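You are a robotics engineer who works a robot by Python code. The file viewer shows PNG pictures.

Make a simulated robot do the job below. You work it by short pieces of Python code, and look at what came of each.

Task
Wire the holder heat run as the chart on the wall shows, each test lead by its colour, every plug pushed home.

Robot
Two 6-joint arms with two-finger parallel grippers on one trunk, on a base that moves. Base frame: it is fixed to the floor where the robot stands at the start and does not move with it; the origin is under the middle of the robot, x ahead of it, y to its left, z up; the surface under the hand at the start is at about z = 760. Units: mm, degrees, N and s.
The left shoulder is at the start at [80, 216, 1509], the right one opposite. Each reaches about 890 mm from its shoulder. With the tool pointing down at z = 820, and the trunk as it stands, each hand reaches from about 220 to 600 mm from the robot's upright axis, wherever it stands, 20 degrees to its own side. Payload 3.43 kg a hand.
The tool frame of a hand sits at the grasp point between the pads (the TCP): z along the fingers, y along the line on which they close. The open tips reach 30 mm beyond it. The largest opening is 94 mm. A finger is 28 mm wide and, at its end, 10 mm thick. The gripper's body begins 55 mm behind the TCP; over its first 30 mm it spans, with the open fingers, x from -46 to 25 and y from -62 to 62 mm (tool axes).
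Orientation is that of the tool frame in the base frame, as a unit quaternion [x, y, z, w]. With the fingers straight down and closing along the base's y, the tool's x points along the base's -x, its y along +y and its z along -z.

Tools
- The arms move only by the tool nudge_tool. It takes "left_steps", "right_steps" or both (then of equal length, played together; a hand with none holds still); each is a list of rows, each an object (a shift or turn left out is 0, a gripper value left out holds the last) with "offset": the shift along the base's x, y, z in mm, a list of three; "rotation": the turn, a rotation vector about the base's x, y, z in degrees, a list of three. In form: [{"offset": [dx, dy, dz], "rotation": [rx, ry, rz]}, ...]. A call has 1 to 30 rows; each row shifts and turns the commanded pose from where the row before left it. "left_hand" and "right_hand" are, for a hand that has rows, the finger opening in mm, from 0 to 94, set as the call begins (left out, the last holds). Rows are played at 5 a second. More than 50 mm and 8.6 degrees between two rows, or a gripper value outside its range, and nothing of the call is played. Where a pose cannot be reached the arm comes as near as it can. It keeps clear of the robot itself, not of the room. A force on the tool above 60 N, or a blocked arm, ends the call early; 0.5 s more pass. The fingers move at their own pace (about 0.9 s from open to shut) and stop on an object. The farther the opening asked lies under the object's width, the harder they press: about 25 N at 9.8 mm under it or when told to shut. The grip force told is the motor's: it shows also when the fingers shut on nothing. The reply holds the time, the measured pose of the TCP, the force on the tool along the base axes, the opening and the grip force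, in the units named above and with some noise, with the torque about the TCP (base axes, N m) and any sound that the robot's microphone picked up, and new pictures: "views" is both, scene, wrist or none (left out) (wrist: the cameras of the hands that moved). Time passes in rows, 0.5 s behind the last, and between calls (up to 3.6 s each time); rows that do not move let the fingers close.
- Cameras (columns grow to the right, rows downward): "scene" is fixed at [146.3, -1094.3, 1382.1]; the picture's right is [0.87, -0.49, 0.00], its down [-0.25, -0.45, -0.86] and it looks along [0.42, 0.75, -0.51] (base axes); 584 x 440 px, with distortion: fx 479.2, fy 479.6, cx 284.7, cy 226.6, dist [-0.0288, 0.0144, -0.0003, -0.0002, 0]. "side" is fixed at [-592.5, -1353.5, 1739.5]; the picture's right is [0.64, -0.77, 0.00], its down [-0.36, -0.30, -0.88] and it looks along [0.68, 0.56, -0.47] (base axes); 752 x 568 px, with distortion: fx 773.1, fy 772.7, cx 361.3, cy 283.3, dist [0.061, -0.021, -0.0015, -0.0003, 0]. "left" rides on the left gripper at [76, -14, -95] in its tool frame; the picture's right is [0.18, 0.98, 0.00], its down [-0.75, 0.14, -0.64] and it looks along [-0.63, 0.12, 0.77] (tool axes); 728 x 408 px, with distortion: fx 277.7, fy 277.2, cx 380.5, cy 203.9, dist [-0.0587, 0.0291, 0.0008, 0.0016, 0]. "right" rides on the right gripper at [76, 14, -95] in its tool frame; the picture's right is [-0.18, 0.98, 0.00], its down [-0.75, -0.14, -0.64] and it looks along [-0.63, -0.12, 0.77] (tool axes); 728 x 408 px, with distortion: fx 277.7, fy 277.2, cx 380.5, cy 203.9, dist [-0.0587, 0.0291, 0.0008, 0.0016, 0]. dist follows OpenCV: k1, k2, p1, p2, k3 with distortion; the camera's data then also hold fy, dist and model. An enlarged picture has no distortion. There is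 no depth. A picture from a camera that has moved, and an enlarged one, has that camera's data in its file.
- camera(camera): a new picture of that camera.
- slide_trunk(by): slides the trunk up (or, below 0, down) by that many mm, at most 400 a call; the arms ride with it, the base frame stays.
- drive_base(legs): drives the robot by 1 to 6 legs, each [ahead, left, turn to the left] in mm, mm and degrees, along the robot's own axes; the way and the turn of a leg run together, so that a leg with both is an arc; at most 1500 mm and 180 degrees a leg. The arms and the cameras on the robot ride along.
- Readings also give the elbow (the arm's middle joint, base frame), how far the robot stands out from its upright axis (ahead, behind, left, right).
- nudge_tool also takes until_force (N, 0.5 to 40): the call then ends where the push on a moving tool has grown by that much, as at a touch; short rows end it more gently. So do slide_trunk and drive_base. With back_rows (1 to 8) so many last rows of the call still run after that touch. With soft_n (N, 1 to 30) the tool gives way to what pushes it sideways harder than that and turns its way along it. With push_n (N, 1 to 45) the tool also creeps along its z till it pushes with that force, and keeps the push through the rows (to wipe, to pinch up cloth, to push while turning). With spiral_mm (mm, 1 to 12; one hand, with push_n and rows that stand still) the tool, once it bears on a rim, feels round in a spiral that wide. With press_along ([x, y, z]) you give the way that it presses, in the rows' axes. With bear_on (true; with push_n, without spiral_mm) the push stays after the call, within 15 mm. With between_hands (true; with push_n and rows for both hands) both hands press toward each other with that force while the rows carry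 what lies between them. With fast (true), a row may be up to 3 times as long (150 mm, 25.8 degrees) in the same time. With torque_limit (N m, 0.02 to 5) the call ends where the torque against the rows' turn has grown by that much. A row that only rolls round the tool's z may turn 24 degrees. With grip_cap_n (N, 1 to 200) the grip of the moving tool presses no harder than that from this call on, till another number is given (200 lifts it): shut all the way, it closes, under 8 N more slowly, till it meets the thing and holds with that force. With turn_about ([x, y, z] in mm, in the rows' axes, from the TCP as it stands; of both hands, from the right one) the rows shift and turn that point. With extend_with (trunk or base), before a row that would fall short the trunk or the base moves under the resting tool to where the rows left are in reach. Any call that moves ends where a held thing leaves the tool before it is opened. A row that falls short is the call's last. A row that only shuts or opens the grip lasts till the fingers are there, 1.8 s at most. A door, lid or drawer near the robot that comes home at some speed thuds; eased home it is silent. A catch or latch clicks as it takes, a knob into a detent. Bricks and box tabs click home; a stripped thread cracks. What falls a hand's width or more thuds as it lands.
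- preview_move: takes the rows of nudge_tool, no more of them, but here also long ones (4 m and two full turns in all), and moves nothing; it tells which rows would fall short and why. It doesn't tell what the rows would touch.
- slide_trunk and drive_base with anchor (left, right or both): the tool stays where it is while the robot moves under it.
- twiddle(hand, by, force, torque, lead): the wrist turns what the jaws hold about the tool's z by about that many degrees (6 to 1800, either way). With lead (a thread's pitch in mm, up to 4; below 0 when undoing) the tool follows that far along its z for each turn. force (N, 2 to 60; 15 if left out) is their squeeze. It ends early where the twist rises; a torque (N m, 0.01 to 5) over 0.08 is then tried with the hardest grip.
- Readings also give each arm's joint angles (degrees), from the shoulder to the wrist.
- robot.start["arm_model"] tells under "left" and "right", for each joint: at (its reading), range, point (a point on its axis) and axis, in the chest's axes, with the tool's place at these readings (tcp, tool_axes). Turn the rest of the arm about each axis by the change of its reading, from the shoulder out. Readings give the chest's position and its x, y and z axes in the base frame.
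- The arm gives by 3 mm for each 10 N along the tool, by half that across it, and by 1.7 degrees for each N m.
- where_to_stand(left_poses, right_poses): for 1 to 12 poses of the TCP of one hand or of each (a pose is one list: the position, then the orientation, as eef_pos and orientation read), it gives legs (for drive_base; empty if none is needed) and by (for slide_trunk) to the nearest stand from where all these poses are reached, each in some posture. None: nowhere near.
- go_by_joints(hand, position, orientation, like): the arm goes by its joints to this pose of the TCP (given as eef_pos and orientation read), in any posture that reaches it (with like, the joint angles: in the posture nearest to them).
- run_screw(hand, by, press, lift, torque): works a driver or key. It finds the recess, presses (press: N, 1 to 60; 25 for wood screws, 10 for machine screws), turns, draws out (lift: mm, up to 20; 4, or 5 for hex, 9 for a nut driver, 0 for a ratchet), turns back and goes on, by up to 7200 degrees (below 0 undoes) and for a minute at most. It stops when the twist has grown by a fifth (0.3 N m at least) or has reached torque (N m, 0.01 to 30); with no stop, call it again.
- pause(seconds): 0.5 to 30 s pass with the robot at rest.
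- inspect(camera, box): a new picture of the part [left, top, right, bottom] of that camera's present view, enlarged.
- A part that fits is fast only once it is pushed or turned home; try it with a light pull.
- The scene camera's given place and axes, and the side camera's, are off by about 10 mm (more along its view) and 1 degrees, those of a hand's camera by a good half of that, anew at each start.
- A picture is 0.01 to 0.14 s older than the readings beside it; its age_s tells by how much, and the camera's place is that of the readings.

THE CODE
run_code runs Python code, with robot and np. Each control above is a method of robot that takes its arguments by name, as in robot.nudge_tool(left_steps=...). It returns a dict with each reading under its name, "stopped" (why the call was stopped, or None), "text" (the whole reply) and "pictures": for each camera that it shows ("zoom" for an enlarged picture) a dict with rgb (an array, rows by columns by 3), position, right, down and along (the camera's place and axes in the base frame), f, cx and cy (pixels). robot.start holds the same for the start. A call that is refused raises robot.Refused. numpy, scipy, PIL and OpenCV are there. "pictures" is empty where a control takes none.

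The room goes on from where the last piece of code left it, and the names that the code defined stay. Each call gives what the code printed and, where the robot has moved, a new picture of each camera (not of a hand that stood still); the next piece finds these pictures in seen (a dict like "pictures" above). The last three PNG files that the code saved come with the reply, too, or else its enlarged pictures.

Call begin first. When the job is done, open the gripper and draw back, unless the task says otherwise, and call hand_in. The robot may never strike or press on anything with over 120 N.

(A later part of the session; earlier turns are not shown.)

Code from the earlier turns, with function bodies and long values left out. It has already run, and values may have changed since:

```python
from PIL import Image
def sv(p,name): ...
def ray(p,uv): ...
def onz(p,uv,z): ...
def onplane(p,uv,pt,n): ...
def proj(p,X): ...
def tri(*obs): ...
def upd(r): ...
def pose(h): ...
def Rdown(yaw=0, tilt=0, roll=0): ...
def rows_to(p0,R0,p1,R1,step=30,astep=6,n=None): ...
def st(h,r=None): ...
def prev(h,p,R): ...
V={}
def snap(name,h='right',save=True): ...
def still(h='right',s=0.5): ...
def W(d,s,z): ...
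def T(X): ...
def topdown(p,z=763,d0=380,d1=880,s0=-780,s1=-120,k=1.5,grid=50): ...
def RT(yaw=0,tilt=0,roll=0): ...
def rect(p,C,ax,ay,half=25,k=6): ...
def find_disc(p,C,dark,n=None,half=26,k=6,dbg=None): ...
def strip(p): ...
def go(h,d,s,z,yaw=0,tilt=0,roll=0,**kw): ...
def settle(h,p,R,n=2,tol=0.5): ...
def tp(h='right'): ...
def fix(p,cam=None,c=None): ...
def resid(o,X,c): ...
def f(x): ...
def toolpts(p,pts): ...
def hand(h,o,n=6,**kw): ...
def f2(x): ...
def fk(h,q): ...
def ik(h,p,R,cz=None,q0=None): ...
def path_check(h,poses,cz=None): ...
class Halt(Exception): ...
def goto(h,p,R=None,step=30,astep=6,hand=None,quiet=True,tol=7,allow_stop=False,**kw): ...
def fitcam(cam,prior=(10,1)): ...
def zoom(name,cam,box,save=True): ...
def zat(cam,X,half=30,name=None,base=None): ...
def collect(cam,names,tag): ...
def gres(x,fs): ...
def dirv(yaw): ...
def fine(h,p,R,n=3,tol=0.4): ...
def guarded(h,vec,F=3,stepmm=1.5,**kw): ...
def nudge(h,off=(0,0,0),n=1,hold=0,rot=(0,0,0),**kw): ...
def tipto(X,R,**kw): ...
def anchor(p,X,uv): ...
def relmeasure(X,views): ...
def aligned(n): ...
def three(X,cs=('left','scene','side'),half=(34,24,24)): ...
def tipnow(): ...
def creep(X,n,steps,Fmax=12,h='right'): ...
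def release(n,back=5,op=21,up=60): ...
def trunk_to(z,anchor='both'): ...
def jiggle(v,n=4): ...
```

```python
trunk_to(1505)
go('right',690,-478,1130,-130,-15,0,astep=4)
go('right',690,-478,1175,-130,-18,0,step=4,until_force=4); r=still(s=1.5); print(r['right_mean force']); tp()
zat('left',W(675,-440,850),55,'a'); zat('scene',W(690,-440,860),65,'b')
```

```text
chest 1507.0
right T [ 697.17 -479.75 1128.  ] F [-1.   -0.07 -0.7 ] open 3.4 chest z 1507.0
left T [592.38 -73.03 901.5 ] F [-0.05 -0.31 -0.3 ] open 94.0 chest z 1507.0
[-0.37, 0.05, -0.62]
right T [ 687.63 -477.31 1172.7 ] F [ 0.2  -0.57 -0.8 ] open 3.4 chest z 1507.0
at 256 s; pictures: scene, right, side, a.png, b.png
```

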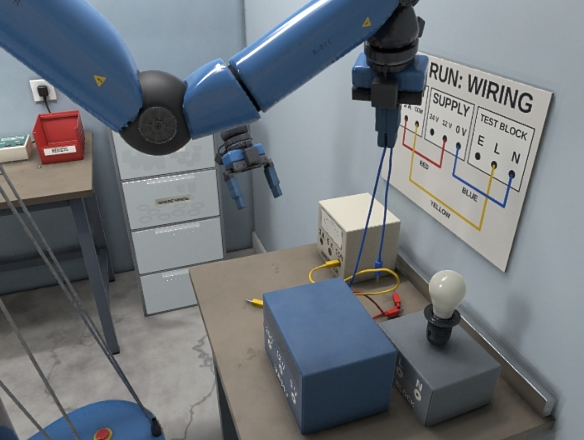

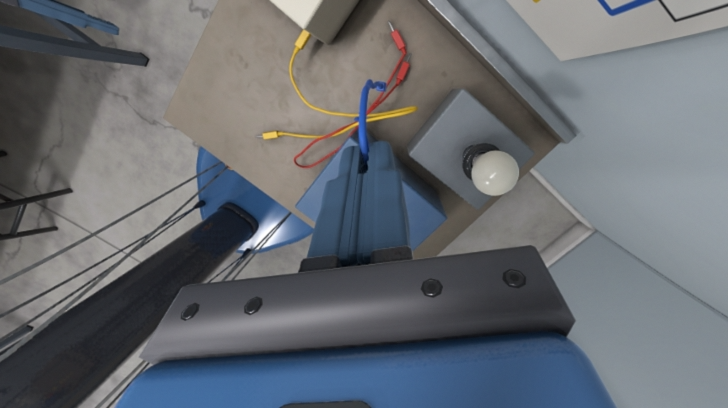

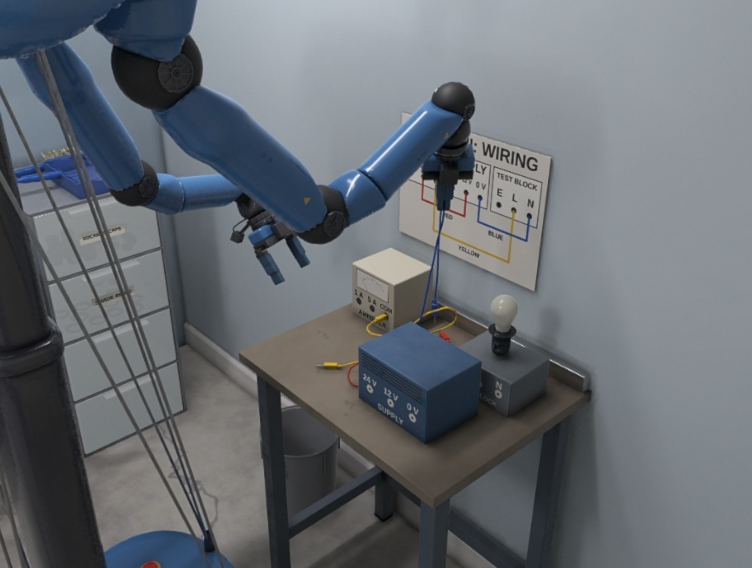

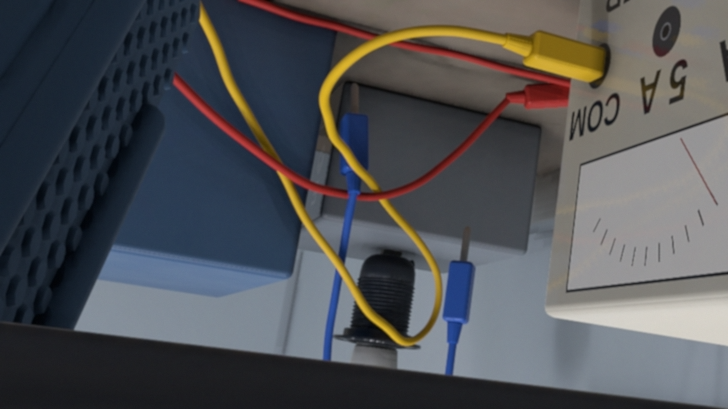

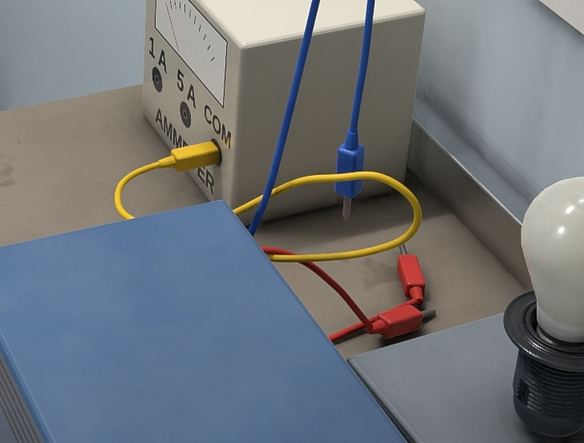

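```python
go('right',675,-470,1220,-135,-28,0,step=4,until_force=4); r=still(s=1.5); print(r['right_mean force']); tp()
zat('left',W(665,-440,860),55,'a'); zat('scene',W(690,-440,870),70,'b')
```

```text
[-0.15, -0.03, -0.46]
right T [ 676.43 -469.87 1220.7 ] F [-0.38 -0.17 -1.6 ] open 3.4 chest z 1507.0
at 261 s; pictures: scene, right, side, a.png, b.png
```

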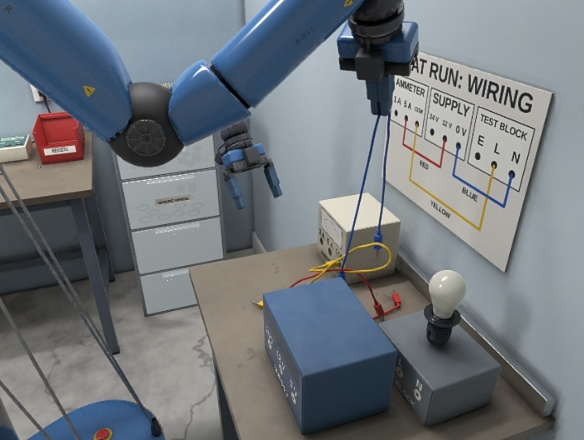

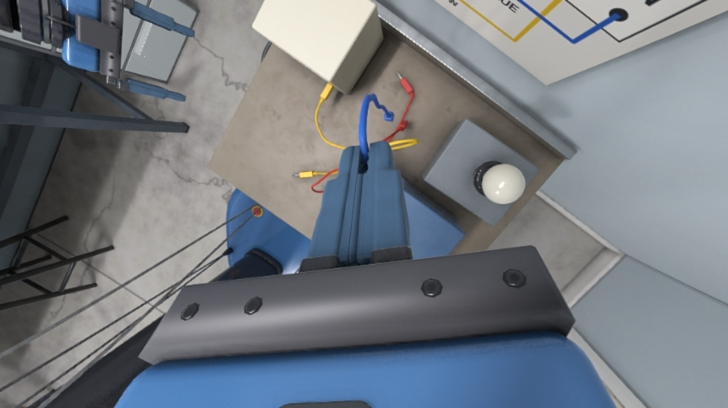

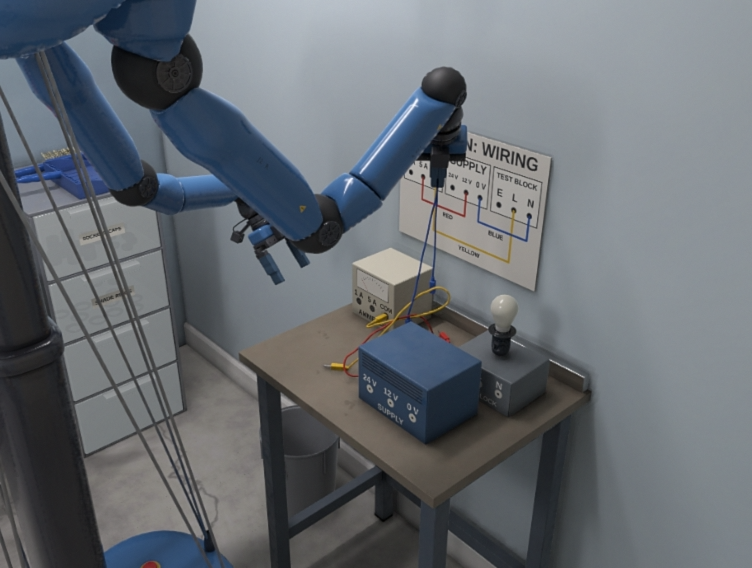

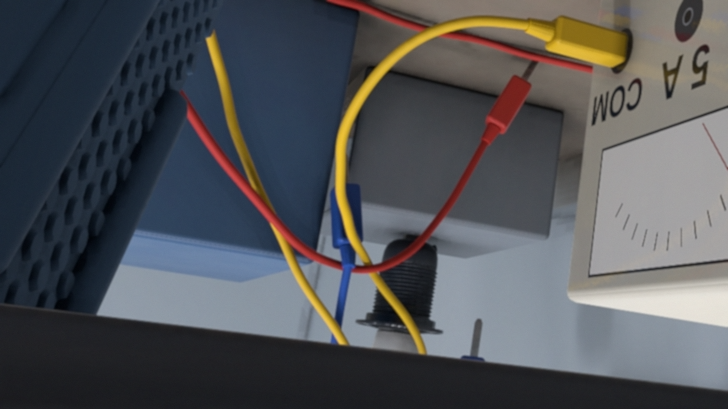

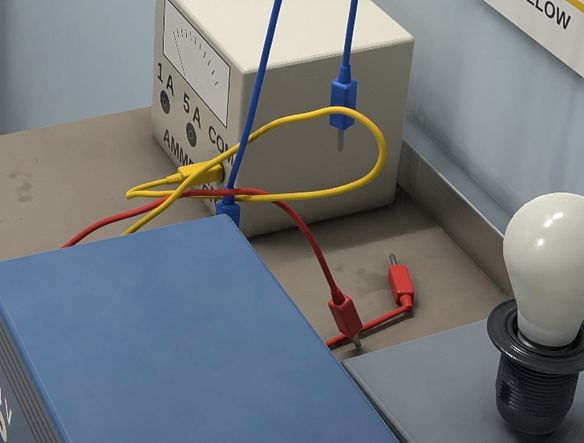

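```python
X,e=tri((fix(V['a']),(347,262)),(fix(V['b']),(231,197))); print(T(X),e)
zat('left',X,34,'a'); zat('scene',X,25,'b'); zat('side',X,30,'c')
```

```text
[ 655.03 -428.33  889.23] [1.11 1.11]
at 261 s; pictures: a.png, b.png, c.png
```

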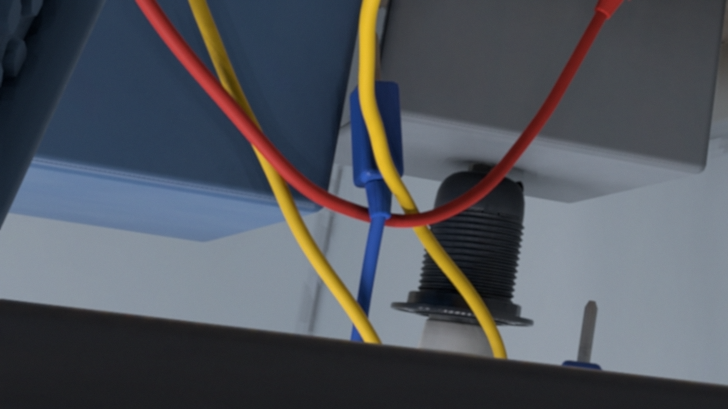

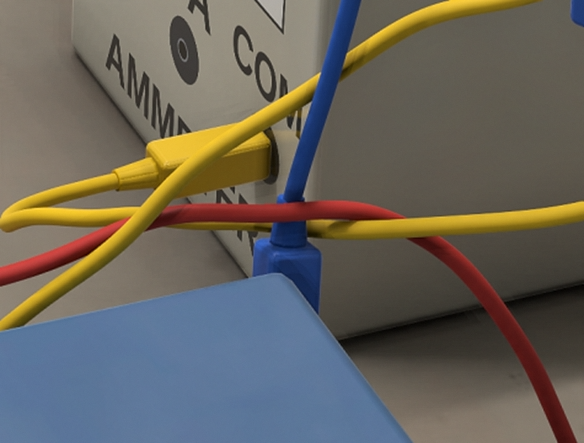

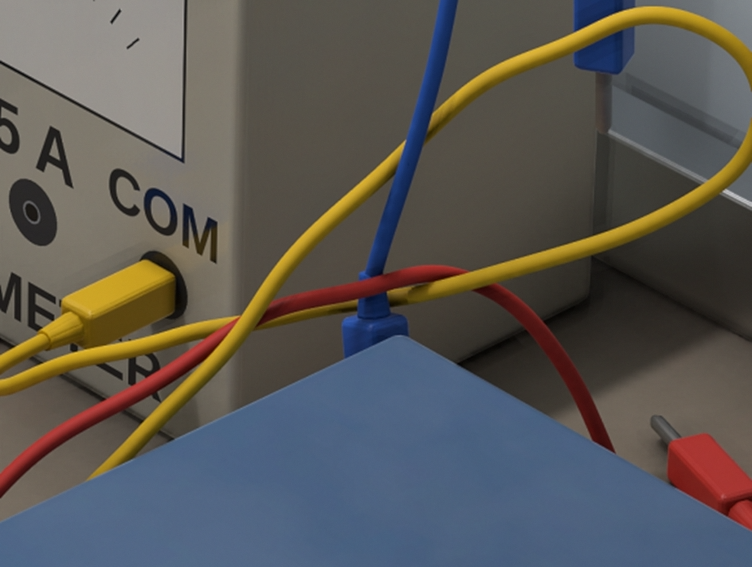

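```python
path_check('right',[(690,-480,1270,-145,-36,0),(690,-480,1320,-150,-45,0)])
go('right',690,-480,1265,-145,-36,0,step=3,until_force=3); r=still(s=1.5); print(r['right_mean force']); tp()
zat('side',W(665,-440,880),55,'a'); zat('scene',W(690,-440,880),70,'b')
```

```text
(690, -480, 1270, -145, -36, 0) [   7   34    0  102   24 -107  151] err 0.0 margin 8 elbow [ 349. -518. 1229.] wrist [ 591. -549. 1436.]
(690, -480, 1320, -150, -45, 0) [   8   35    0  109   27 -104  158] err 0.0 margin 11 elbow [ 350. -521. 1230.] wrist [ 565. -552. 1465.]
[-0.27, 0.03, -0.65]
right T [ 688.92 -480.13 1266.  ] F [ 0.41 -0.64 -1.5 ] open 3.4 chest z 1507.0
at 266 s; pictures: scene, right, side, a.png, b.png
```

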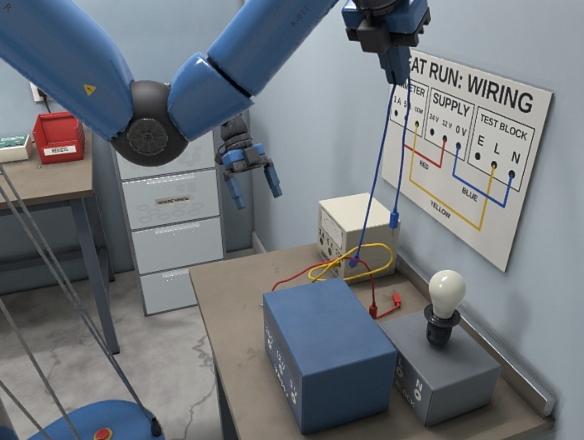

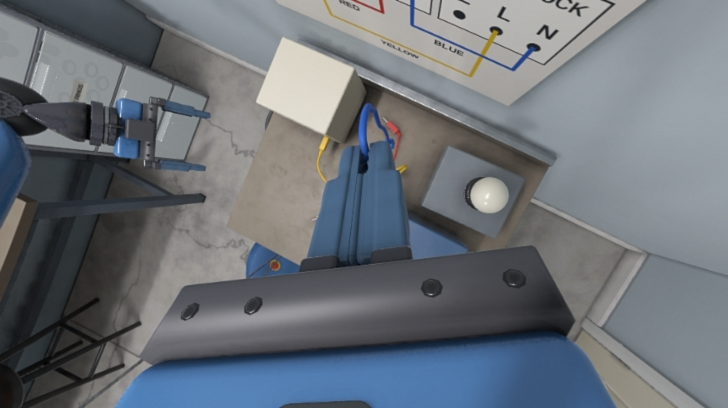

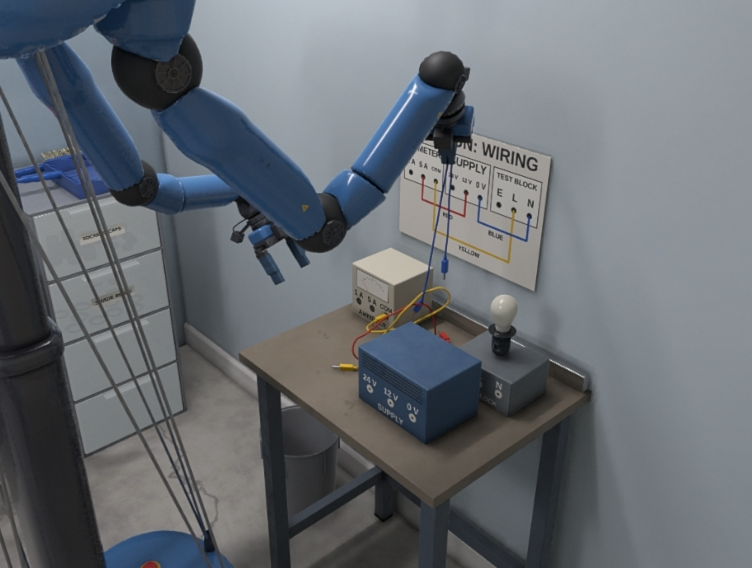

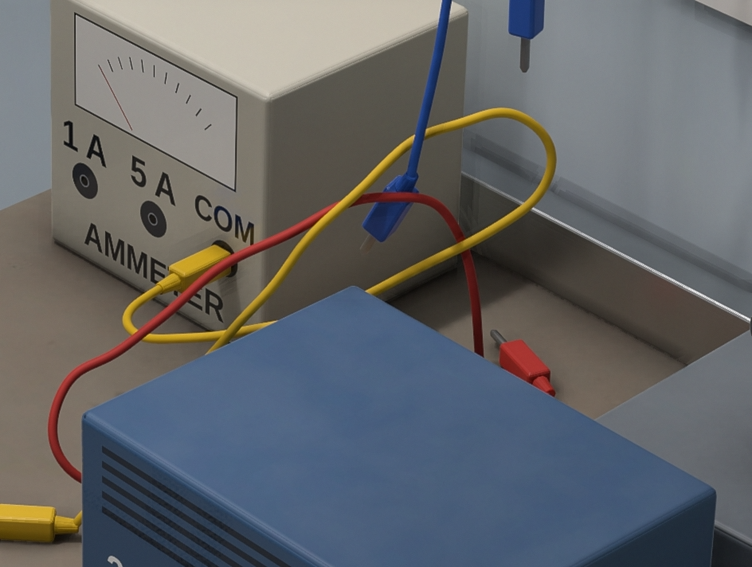

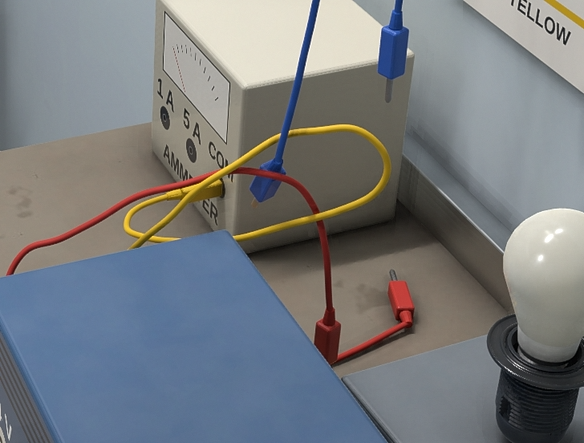

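```python
go('right',680,-465,1300,-148,-42,0,step=3,until_force=3); r=still(s=1.5); print(r['right_mean force']); tp()
zat('side',W(665,-440,880),65,'a'); zat('scene',W(690,-440,880),80,'b')
```

```text
[-0.29, 0.13, -0.39]
right T [ 680.89 -463.84 1299.6 ] F [-0.48 -0.18 -0.2 ] open 3.4 chest z 1507.0
at 271 s; pictures: scene, right, side, a.png, b.png
```

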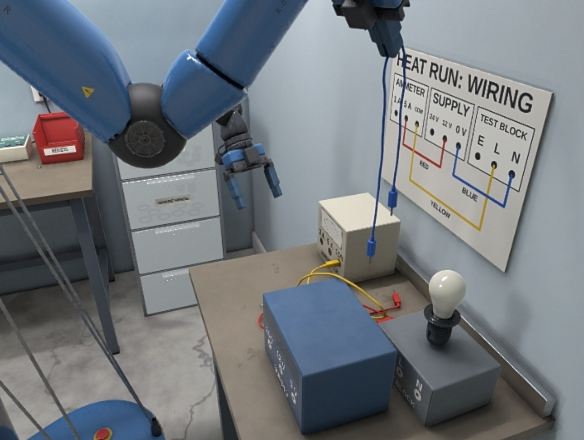

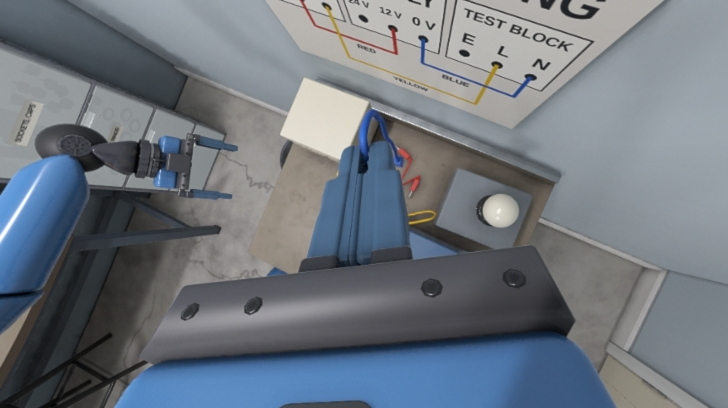

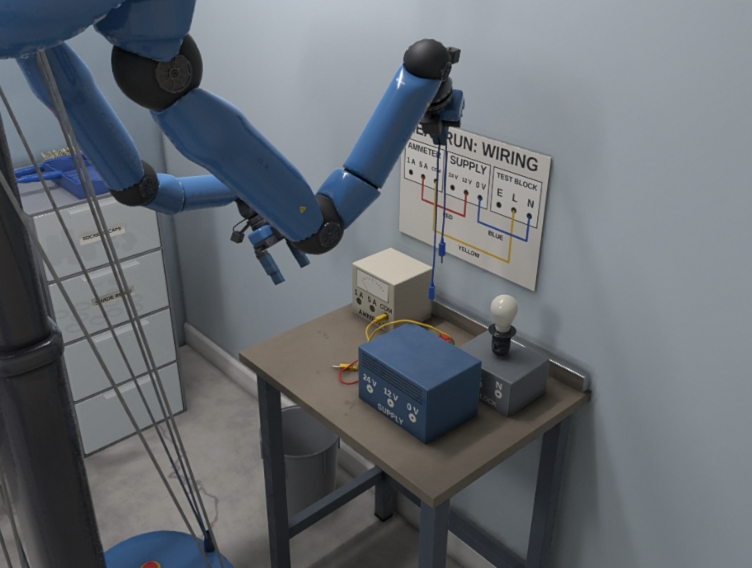

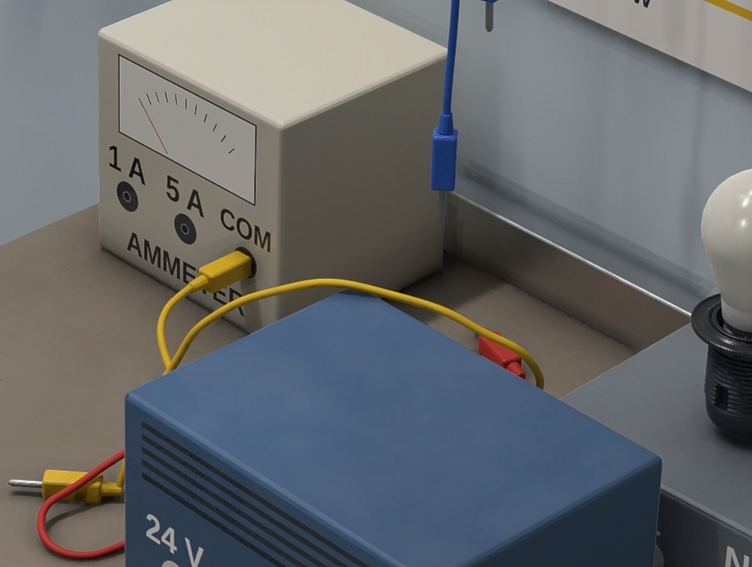

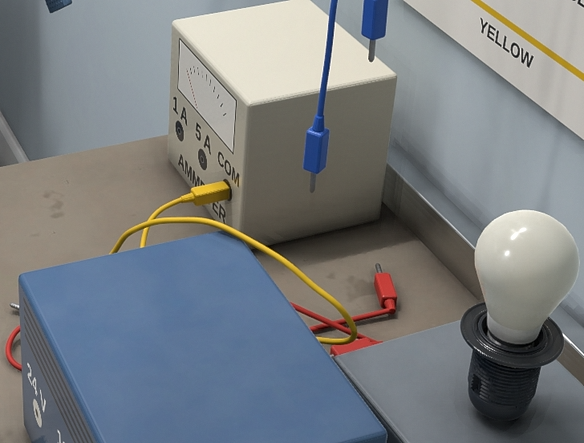

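```python
pa,pb=fix(V['a']),fix(V['b'])
print('low body end',T(tri((pa,(443,190)),(pb,(314,171)))[0]),'high tip',T(tri((pa,(489,30)),(pb,(371,60)))[0]))
go('left',480,170,920,-30,30,0)
path_check('right',[(640,-400,1300,-140,-42,0),(620,-300,1280,-130,-35,0),(660,-195,1230,-115,-25,0),(680,-190,1165,-100,-12,0),(585,-190,1080,-90,-10,0),(480,-190,975,-90,-5,0),(440,-220,910,-90,0,0),(432,-300,800,-90,0,0)])
```

```text
low body end [ 697.57 -448.97  925.38] high tip [ 739.64 -435.19  993.41]
(640, -400, 1300, -140, -42, 0) [   0   30    0  116   27 -109  158] err 0.0 margin 6 elbow [ 326. -488. 1210.] wrist [ 535. -488. 1452.]
(620, -300, 1280, -130, -35, 0) [ -13   31    0  112   22 -112  157] err 0.0 margin 3 elbow [ 330. -439. 1216.] wrist [ 544. -390. 1448.]
(660, -195, 1230, -115, -25, 0) [ -23   42    0   83   17 -105  145] err 0.0 margin 10 elbow [ 365. -383. 1263.] wrist [ 623. -273. 1416.]
(680, -190, 1165, -100, -12, 0) [ -25   50    0   59   10 -101  127] err 0.0 margin 14 elbow [ 388. -363. 1300.] wrist [ 673. -232. 1366.]
(585, -190, 1080, -90, -10, 0) [ -29   32    0   76    9 -103  122] err 0.0 margin 12 elbow [ 311. -379. 1220.] wrist [ 585. -226. 1282.]
(480, -190, 975, -90, -5, 0) [-37  17   0  81   4 -95 128] err 0.0 margin 20 elbow [ 227. -403. 1171.] wrist [ 480. -208. 1179.]
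(440, -220, 910, -90, 0, 0) [-39  11   0  78   0 -89 130] err 0.0 margin 26 elbow [ 196. -422. 1158.] wrist [ 440. -220. 1115.]
(432, -300, 800, -90, 0, 0) [-31   8   0  62   0 -69 121] err 0.0 margin 46 elbow [ 188. -445. 1153.] wrist [ 432. -300. 1005.]
at 274 s; pictures: scene, left, side
```

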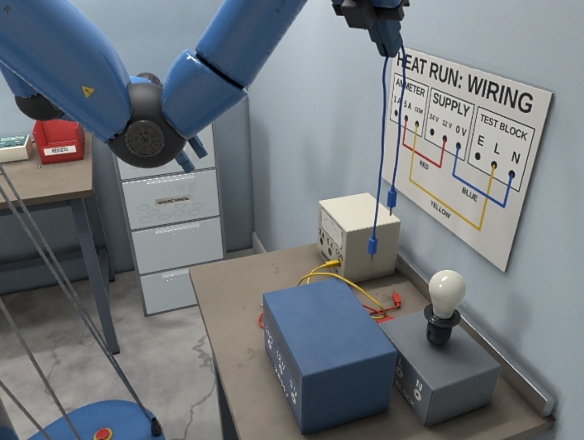

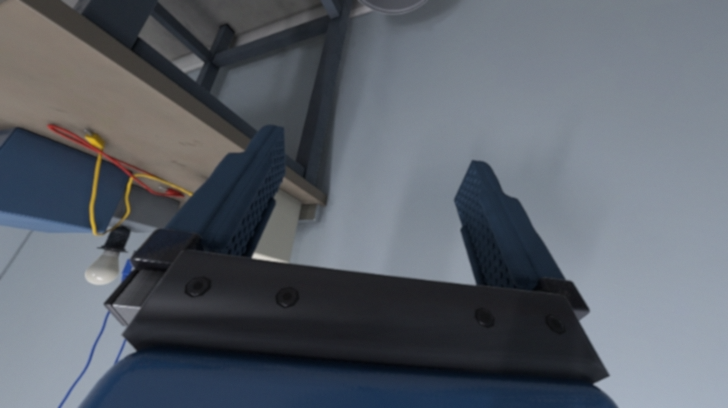

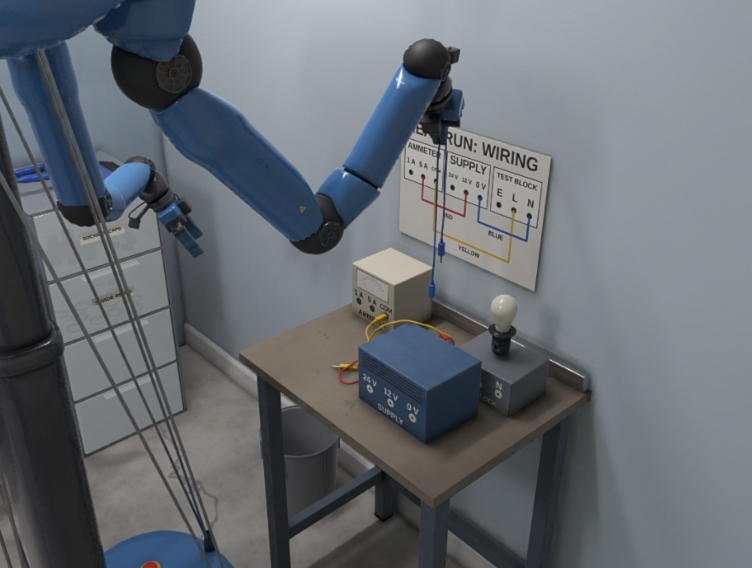

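```python
go('right',630,-410,1310,-140,-44,0,step=10,astep=3)
go('right',610,-310,1300,-133,-42,0,step=10,astep=3)
go('right',640,-215,1250,-118,-30,0,step=10,astep=3)
go('right',660,-205,1190,-98,-15,0,step=10,astep=3); still(s=3); tp()
zat('side',W(660,-190,850),60,'a'); zat('scene',W(660,-190,850),60,'b'); zat('left',W(660,-190,850),60,'c')
```

```text
right T [ 659.08 -205.36 1191.2 ] F [-0.21  0.07 -0.5 ] open 3.4 chest z 1507.0
at 287 s; pictures: scene, right, side, a.png, b.png, c.png
```

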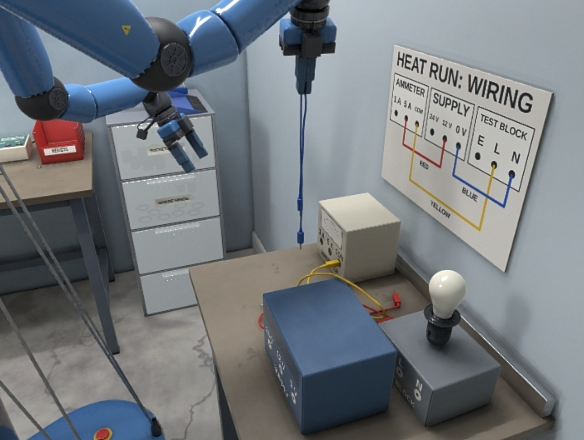

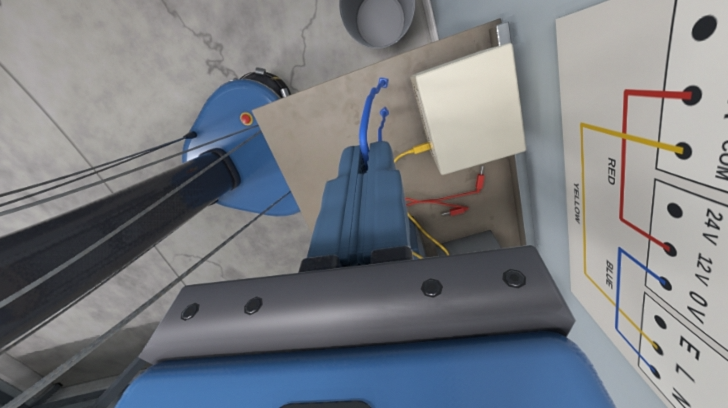

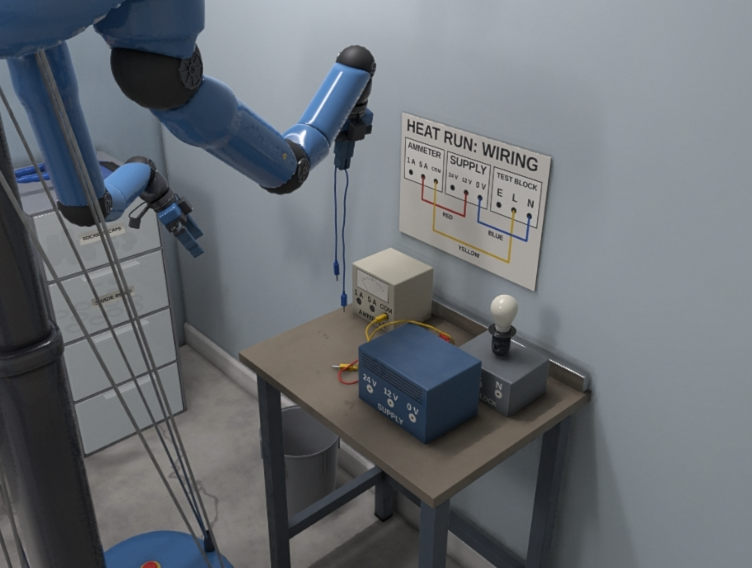

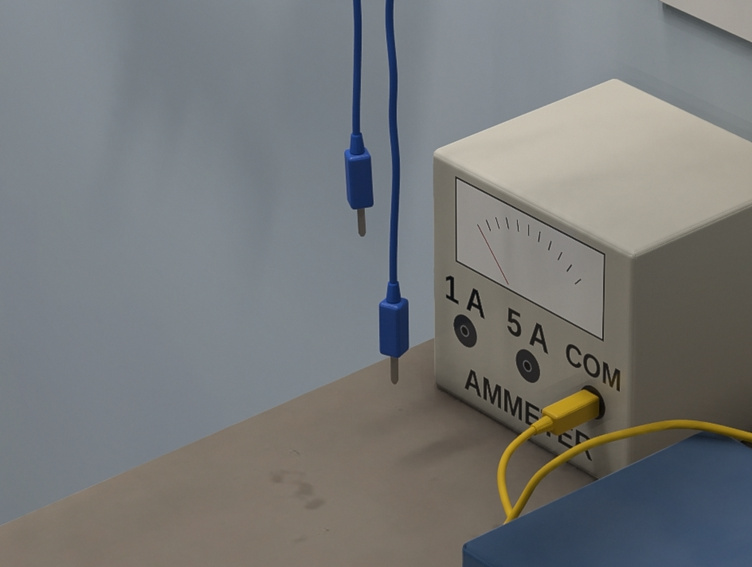

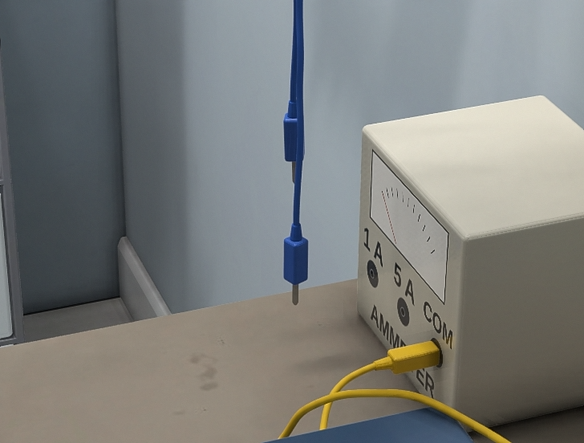

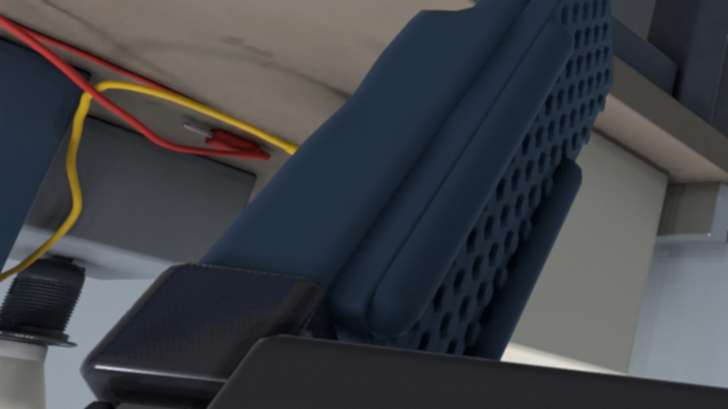

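```python
pa,pb=fix(V['a']),fix(V['b'])
lo=T(tri((pa,(395,384)),(pb,(295,304)))[0]); hi=T(tri((pa,(362,236)),(pb,(293,182)))[0]); print(lo,hi)
p=T(pose('right')[0]); z0=p[2]-(lo[2]-763)
ds=-182-hi[1]; d0=p[0]+(680-lo[0]); s0=p[1]+ds; print(d0,s0,z0)
go('right',d0,s0,z0+12,-98,-15,0,step=5); still(s=1.5)
go('right',d0-4,s0,z0-3,-98,-15,0,step=3)
go('right',d0-75,s0,z0-45,-98,-14,0,step=6); still(s=1); tp()
zat('side',W(640,-190,820),60,'a'); zat('scene',W(640,-190,820),60,'b')
```

```text
[ 654.72 -208.49  802.9 ] [ 668.16 -167.58  866.48]
684.3529340971627 -219.78336196450928 1151.3008125239785
right T [ 610.43 -217.55 1105.4 ] F [ 0.59  0.1  -0.3 ] open 3.4 chest z 1507.0
at 296 s; pictures: scene, right, side, a.png, b.png
```

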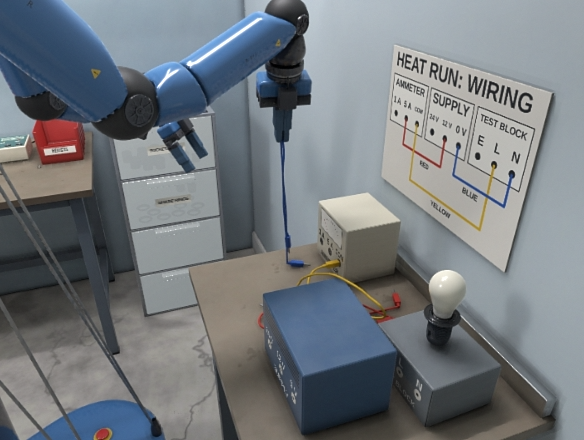

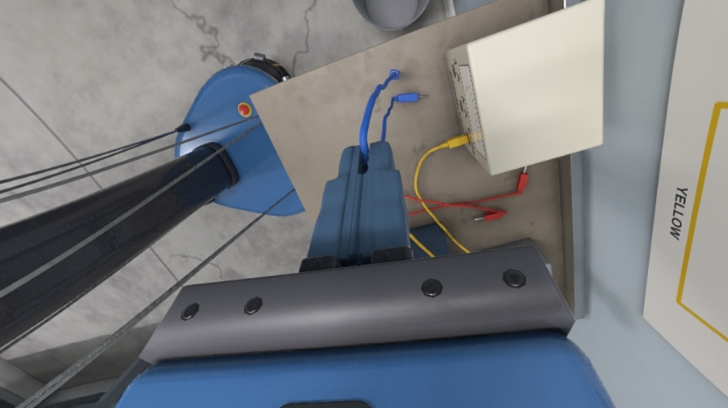

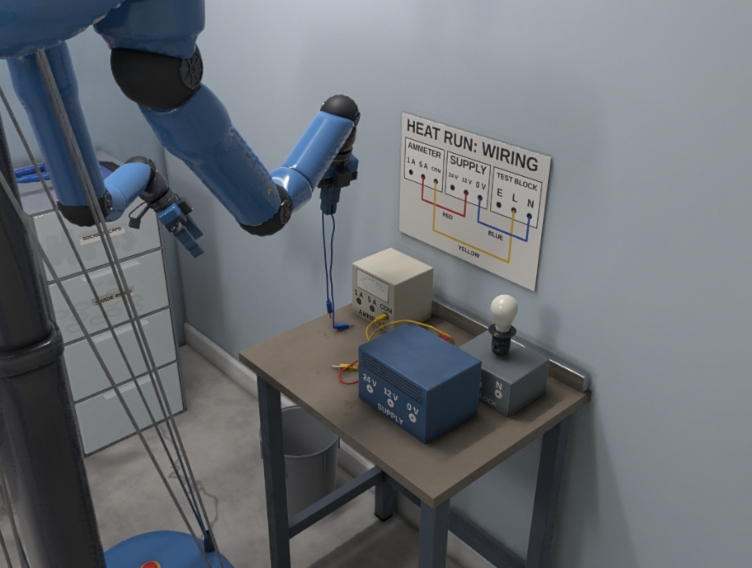

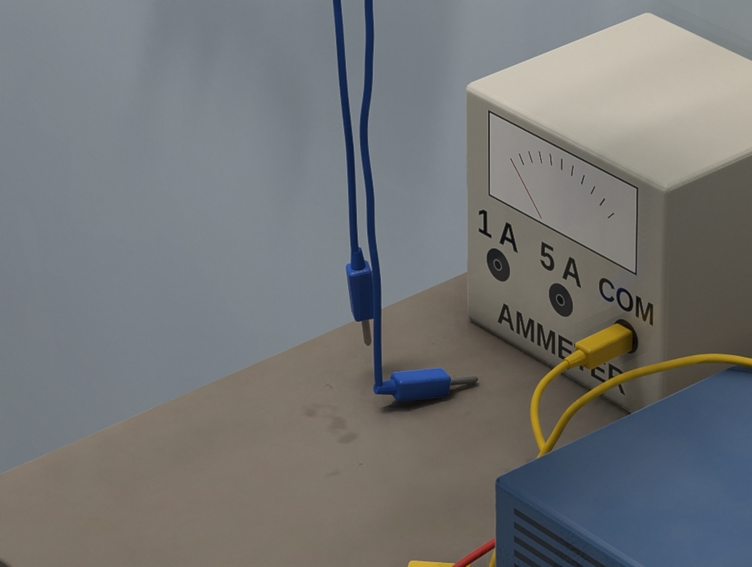

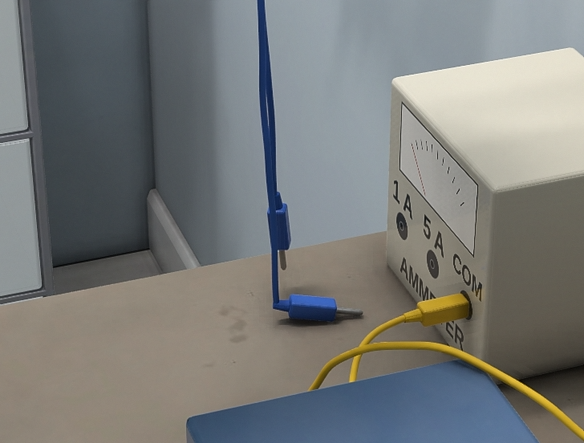

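```python
go('right',595,-219,1082,-98,-14,0,step=5)
go('right',520,-221,1032,-96,-12,0,step=7)
go('right',455,-225,950,-94,-8,0,step=8); still(s=0.6); tp()
zat('side',W(560,-210,820),70,'a'); zat('scene',W(560,-210,820),70,'b')
```

```text
right T [ 455.89 -224.92  949.3 ] F [-0.23  0.16 -0.2 ] open 3.4 chest z 1507.0
at 305 s; pictures: scene, right, side, a.png, b.png
```

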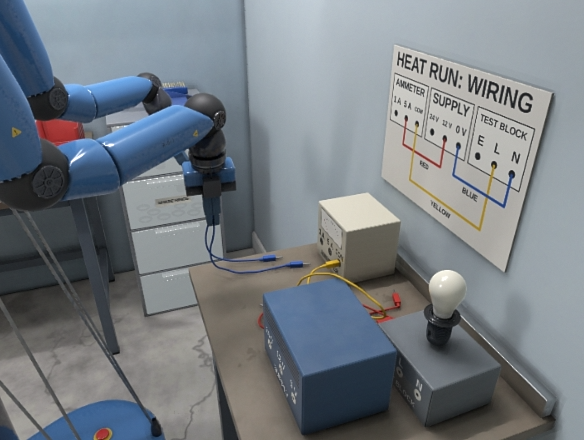

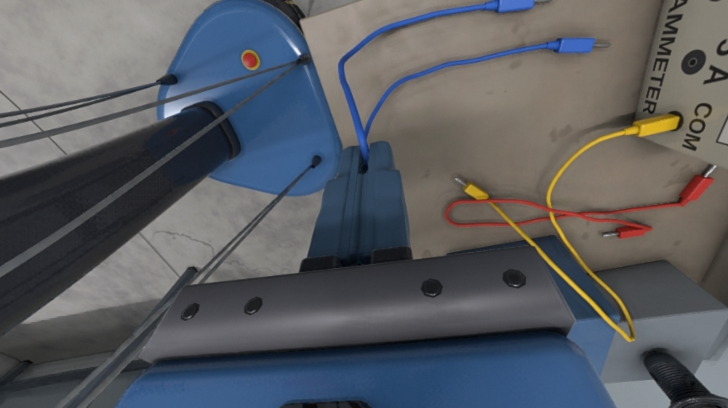

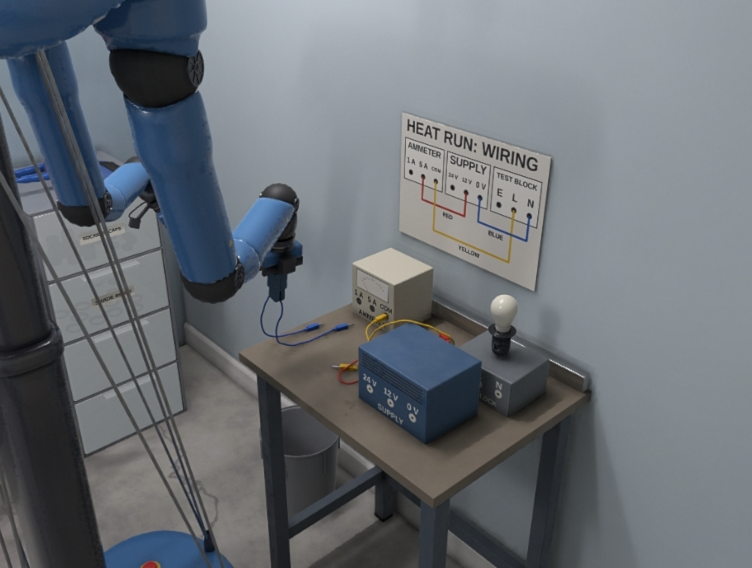

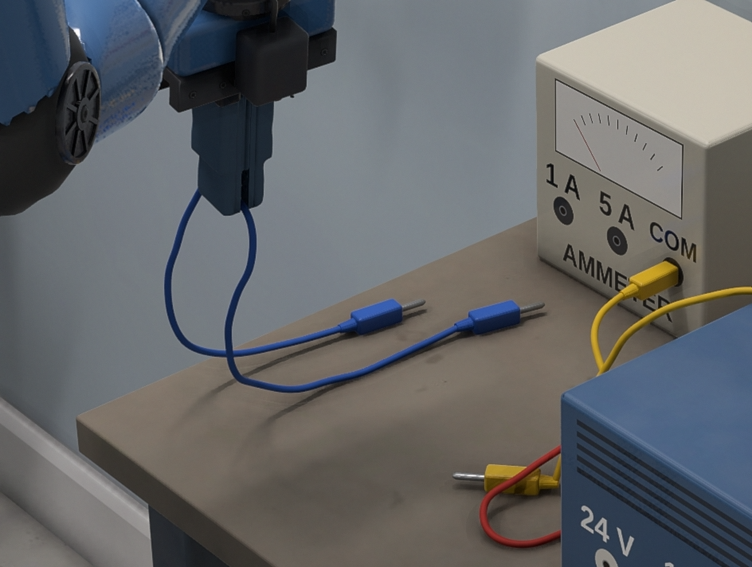

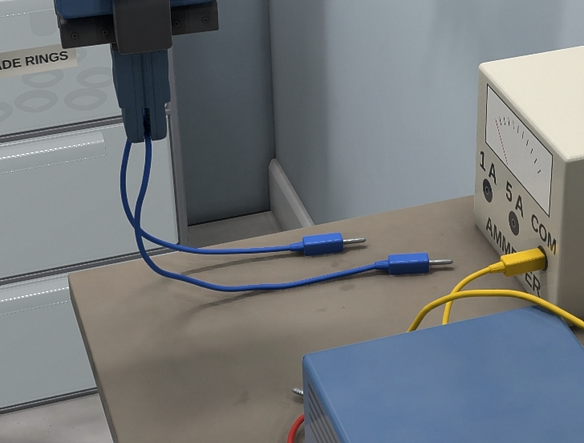

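```python
go('right',440,-255,890,-55,0,0,step=8,astep=4)
go('right',440,-315,805,-10,0,0,step=8,astep=4)
go('right',440,-318,794,-10,0,0,step=3,until_force=5)
hand('right',22,n=5)
go('right',440,-318,850,-10,0,0,step=10)
go('right',500,-310,990,0,0,0,hand=94); still(s=1)
snap('s2',save=False)
z=zoom('a','right',[230,0,590,260])
Image.fromarray(topdown(fix(V['s2']),z=765,d0=400,d1=860,s0=-620,s1=-130,k=2,grid=50)).save('td.png')
```

```text
at 318 s; pictures: scene, right, side, a.png, td.png
```

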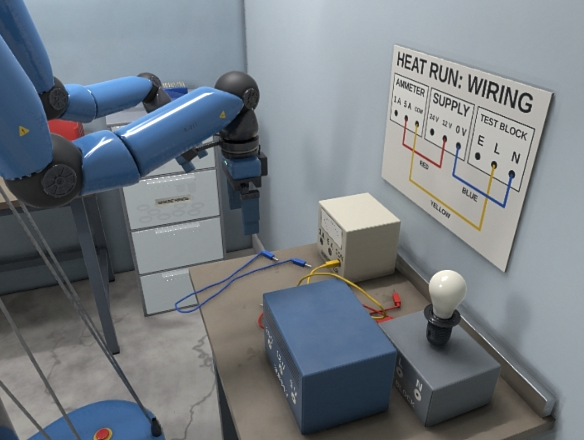

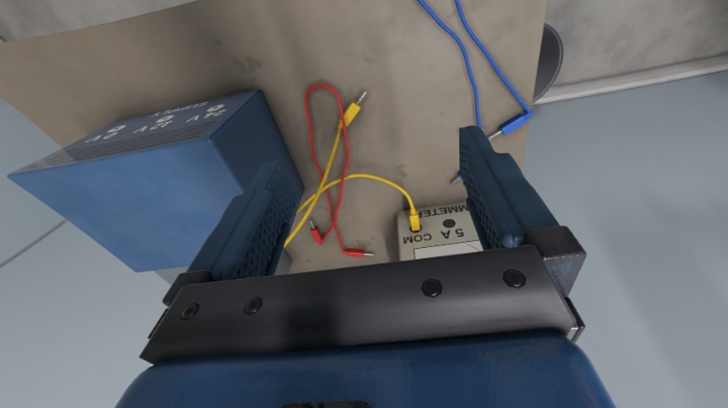

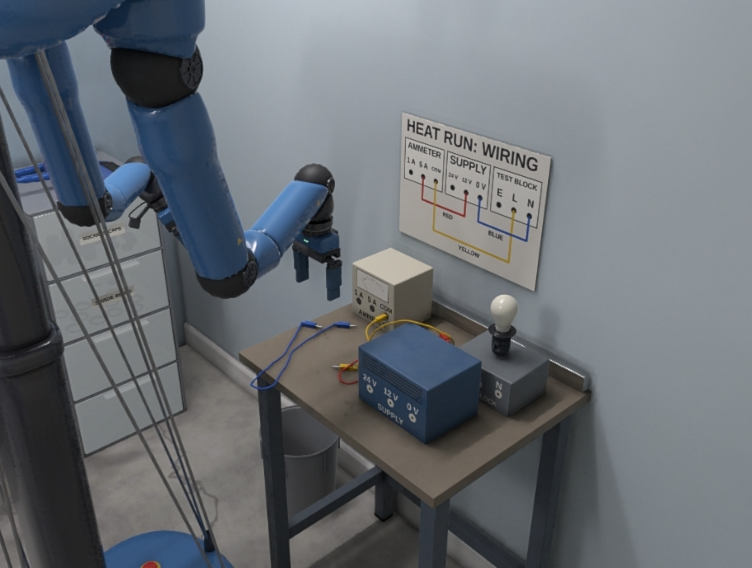

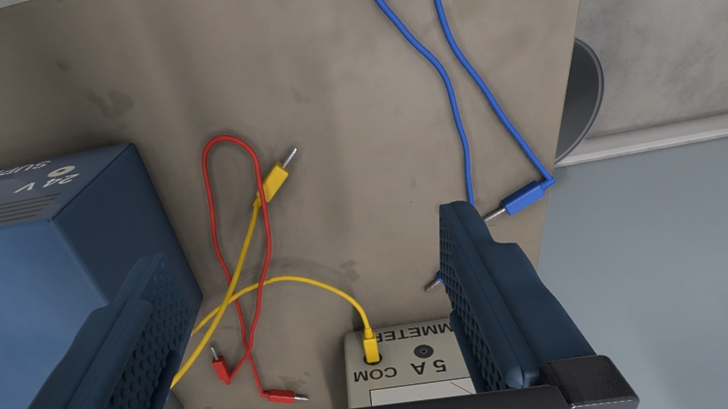

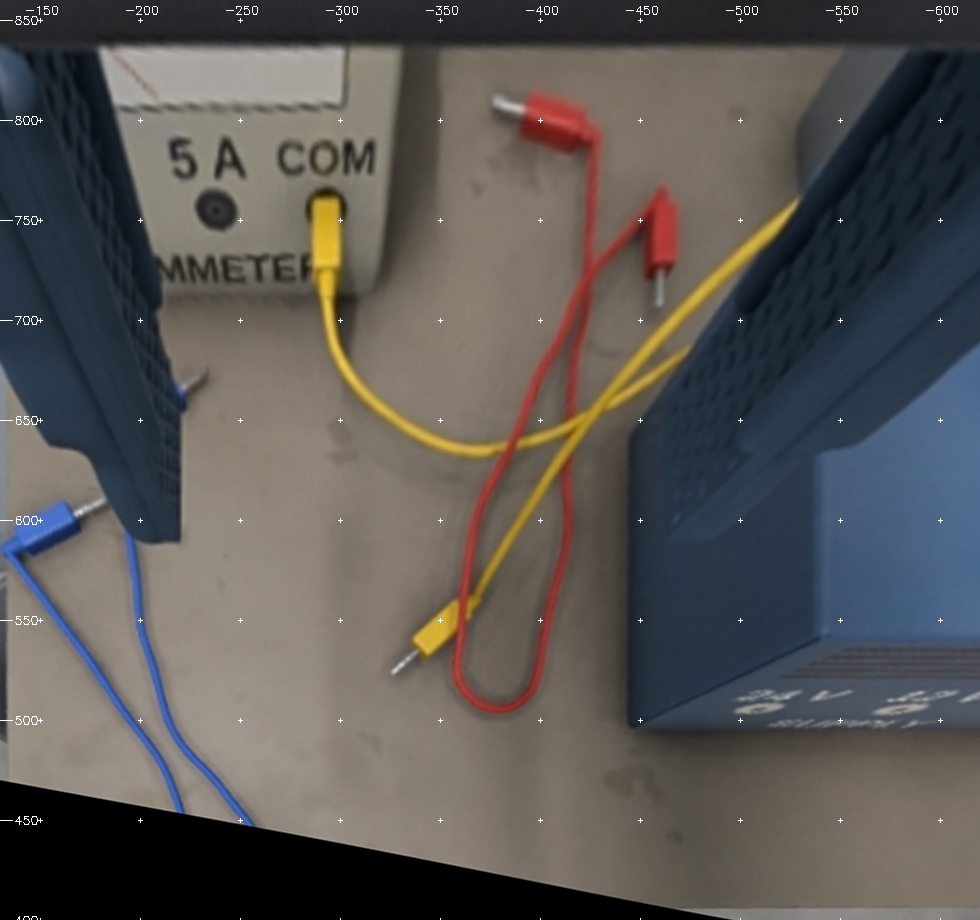

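```python
go('right',600,-390,1000,0,0,0)
trunk_to(1400)
go('right',690,-430,980,0,0,0); still(s=1)
snap('s3',save=False)
z=zoom('a','right',[170,0,560,260])
Image.fromarray(topdown(fix(V['s3']),z=766,d0=600,d1=880,s0=-620,s1=-300,k=3,grid=20)).save('td.png')
zat('scene',W(720,-470,820),60,'b')
```

```text
chest 1423.1
right T [ 600.6  -389.09  999.3 ] F [ 0.07 -0.39 -0.4 ] open 93.5 chest z 1423.1
left T [478.22 170.74 920.7 ] F [ 0.58 -0.41  0.6 ] open 94.0 chest z 1423.1
at 324 s; pictures: scene, right, side, a.png, td.png, b.png
```

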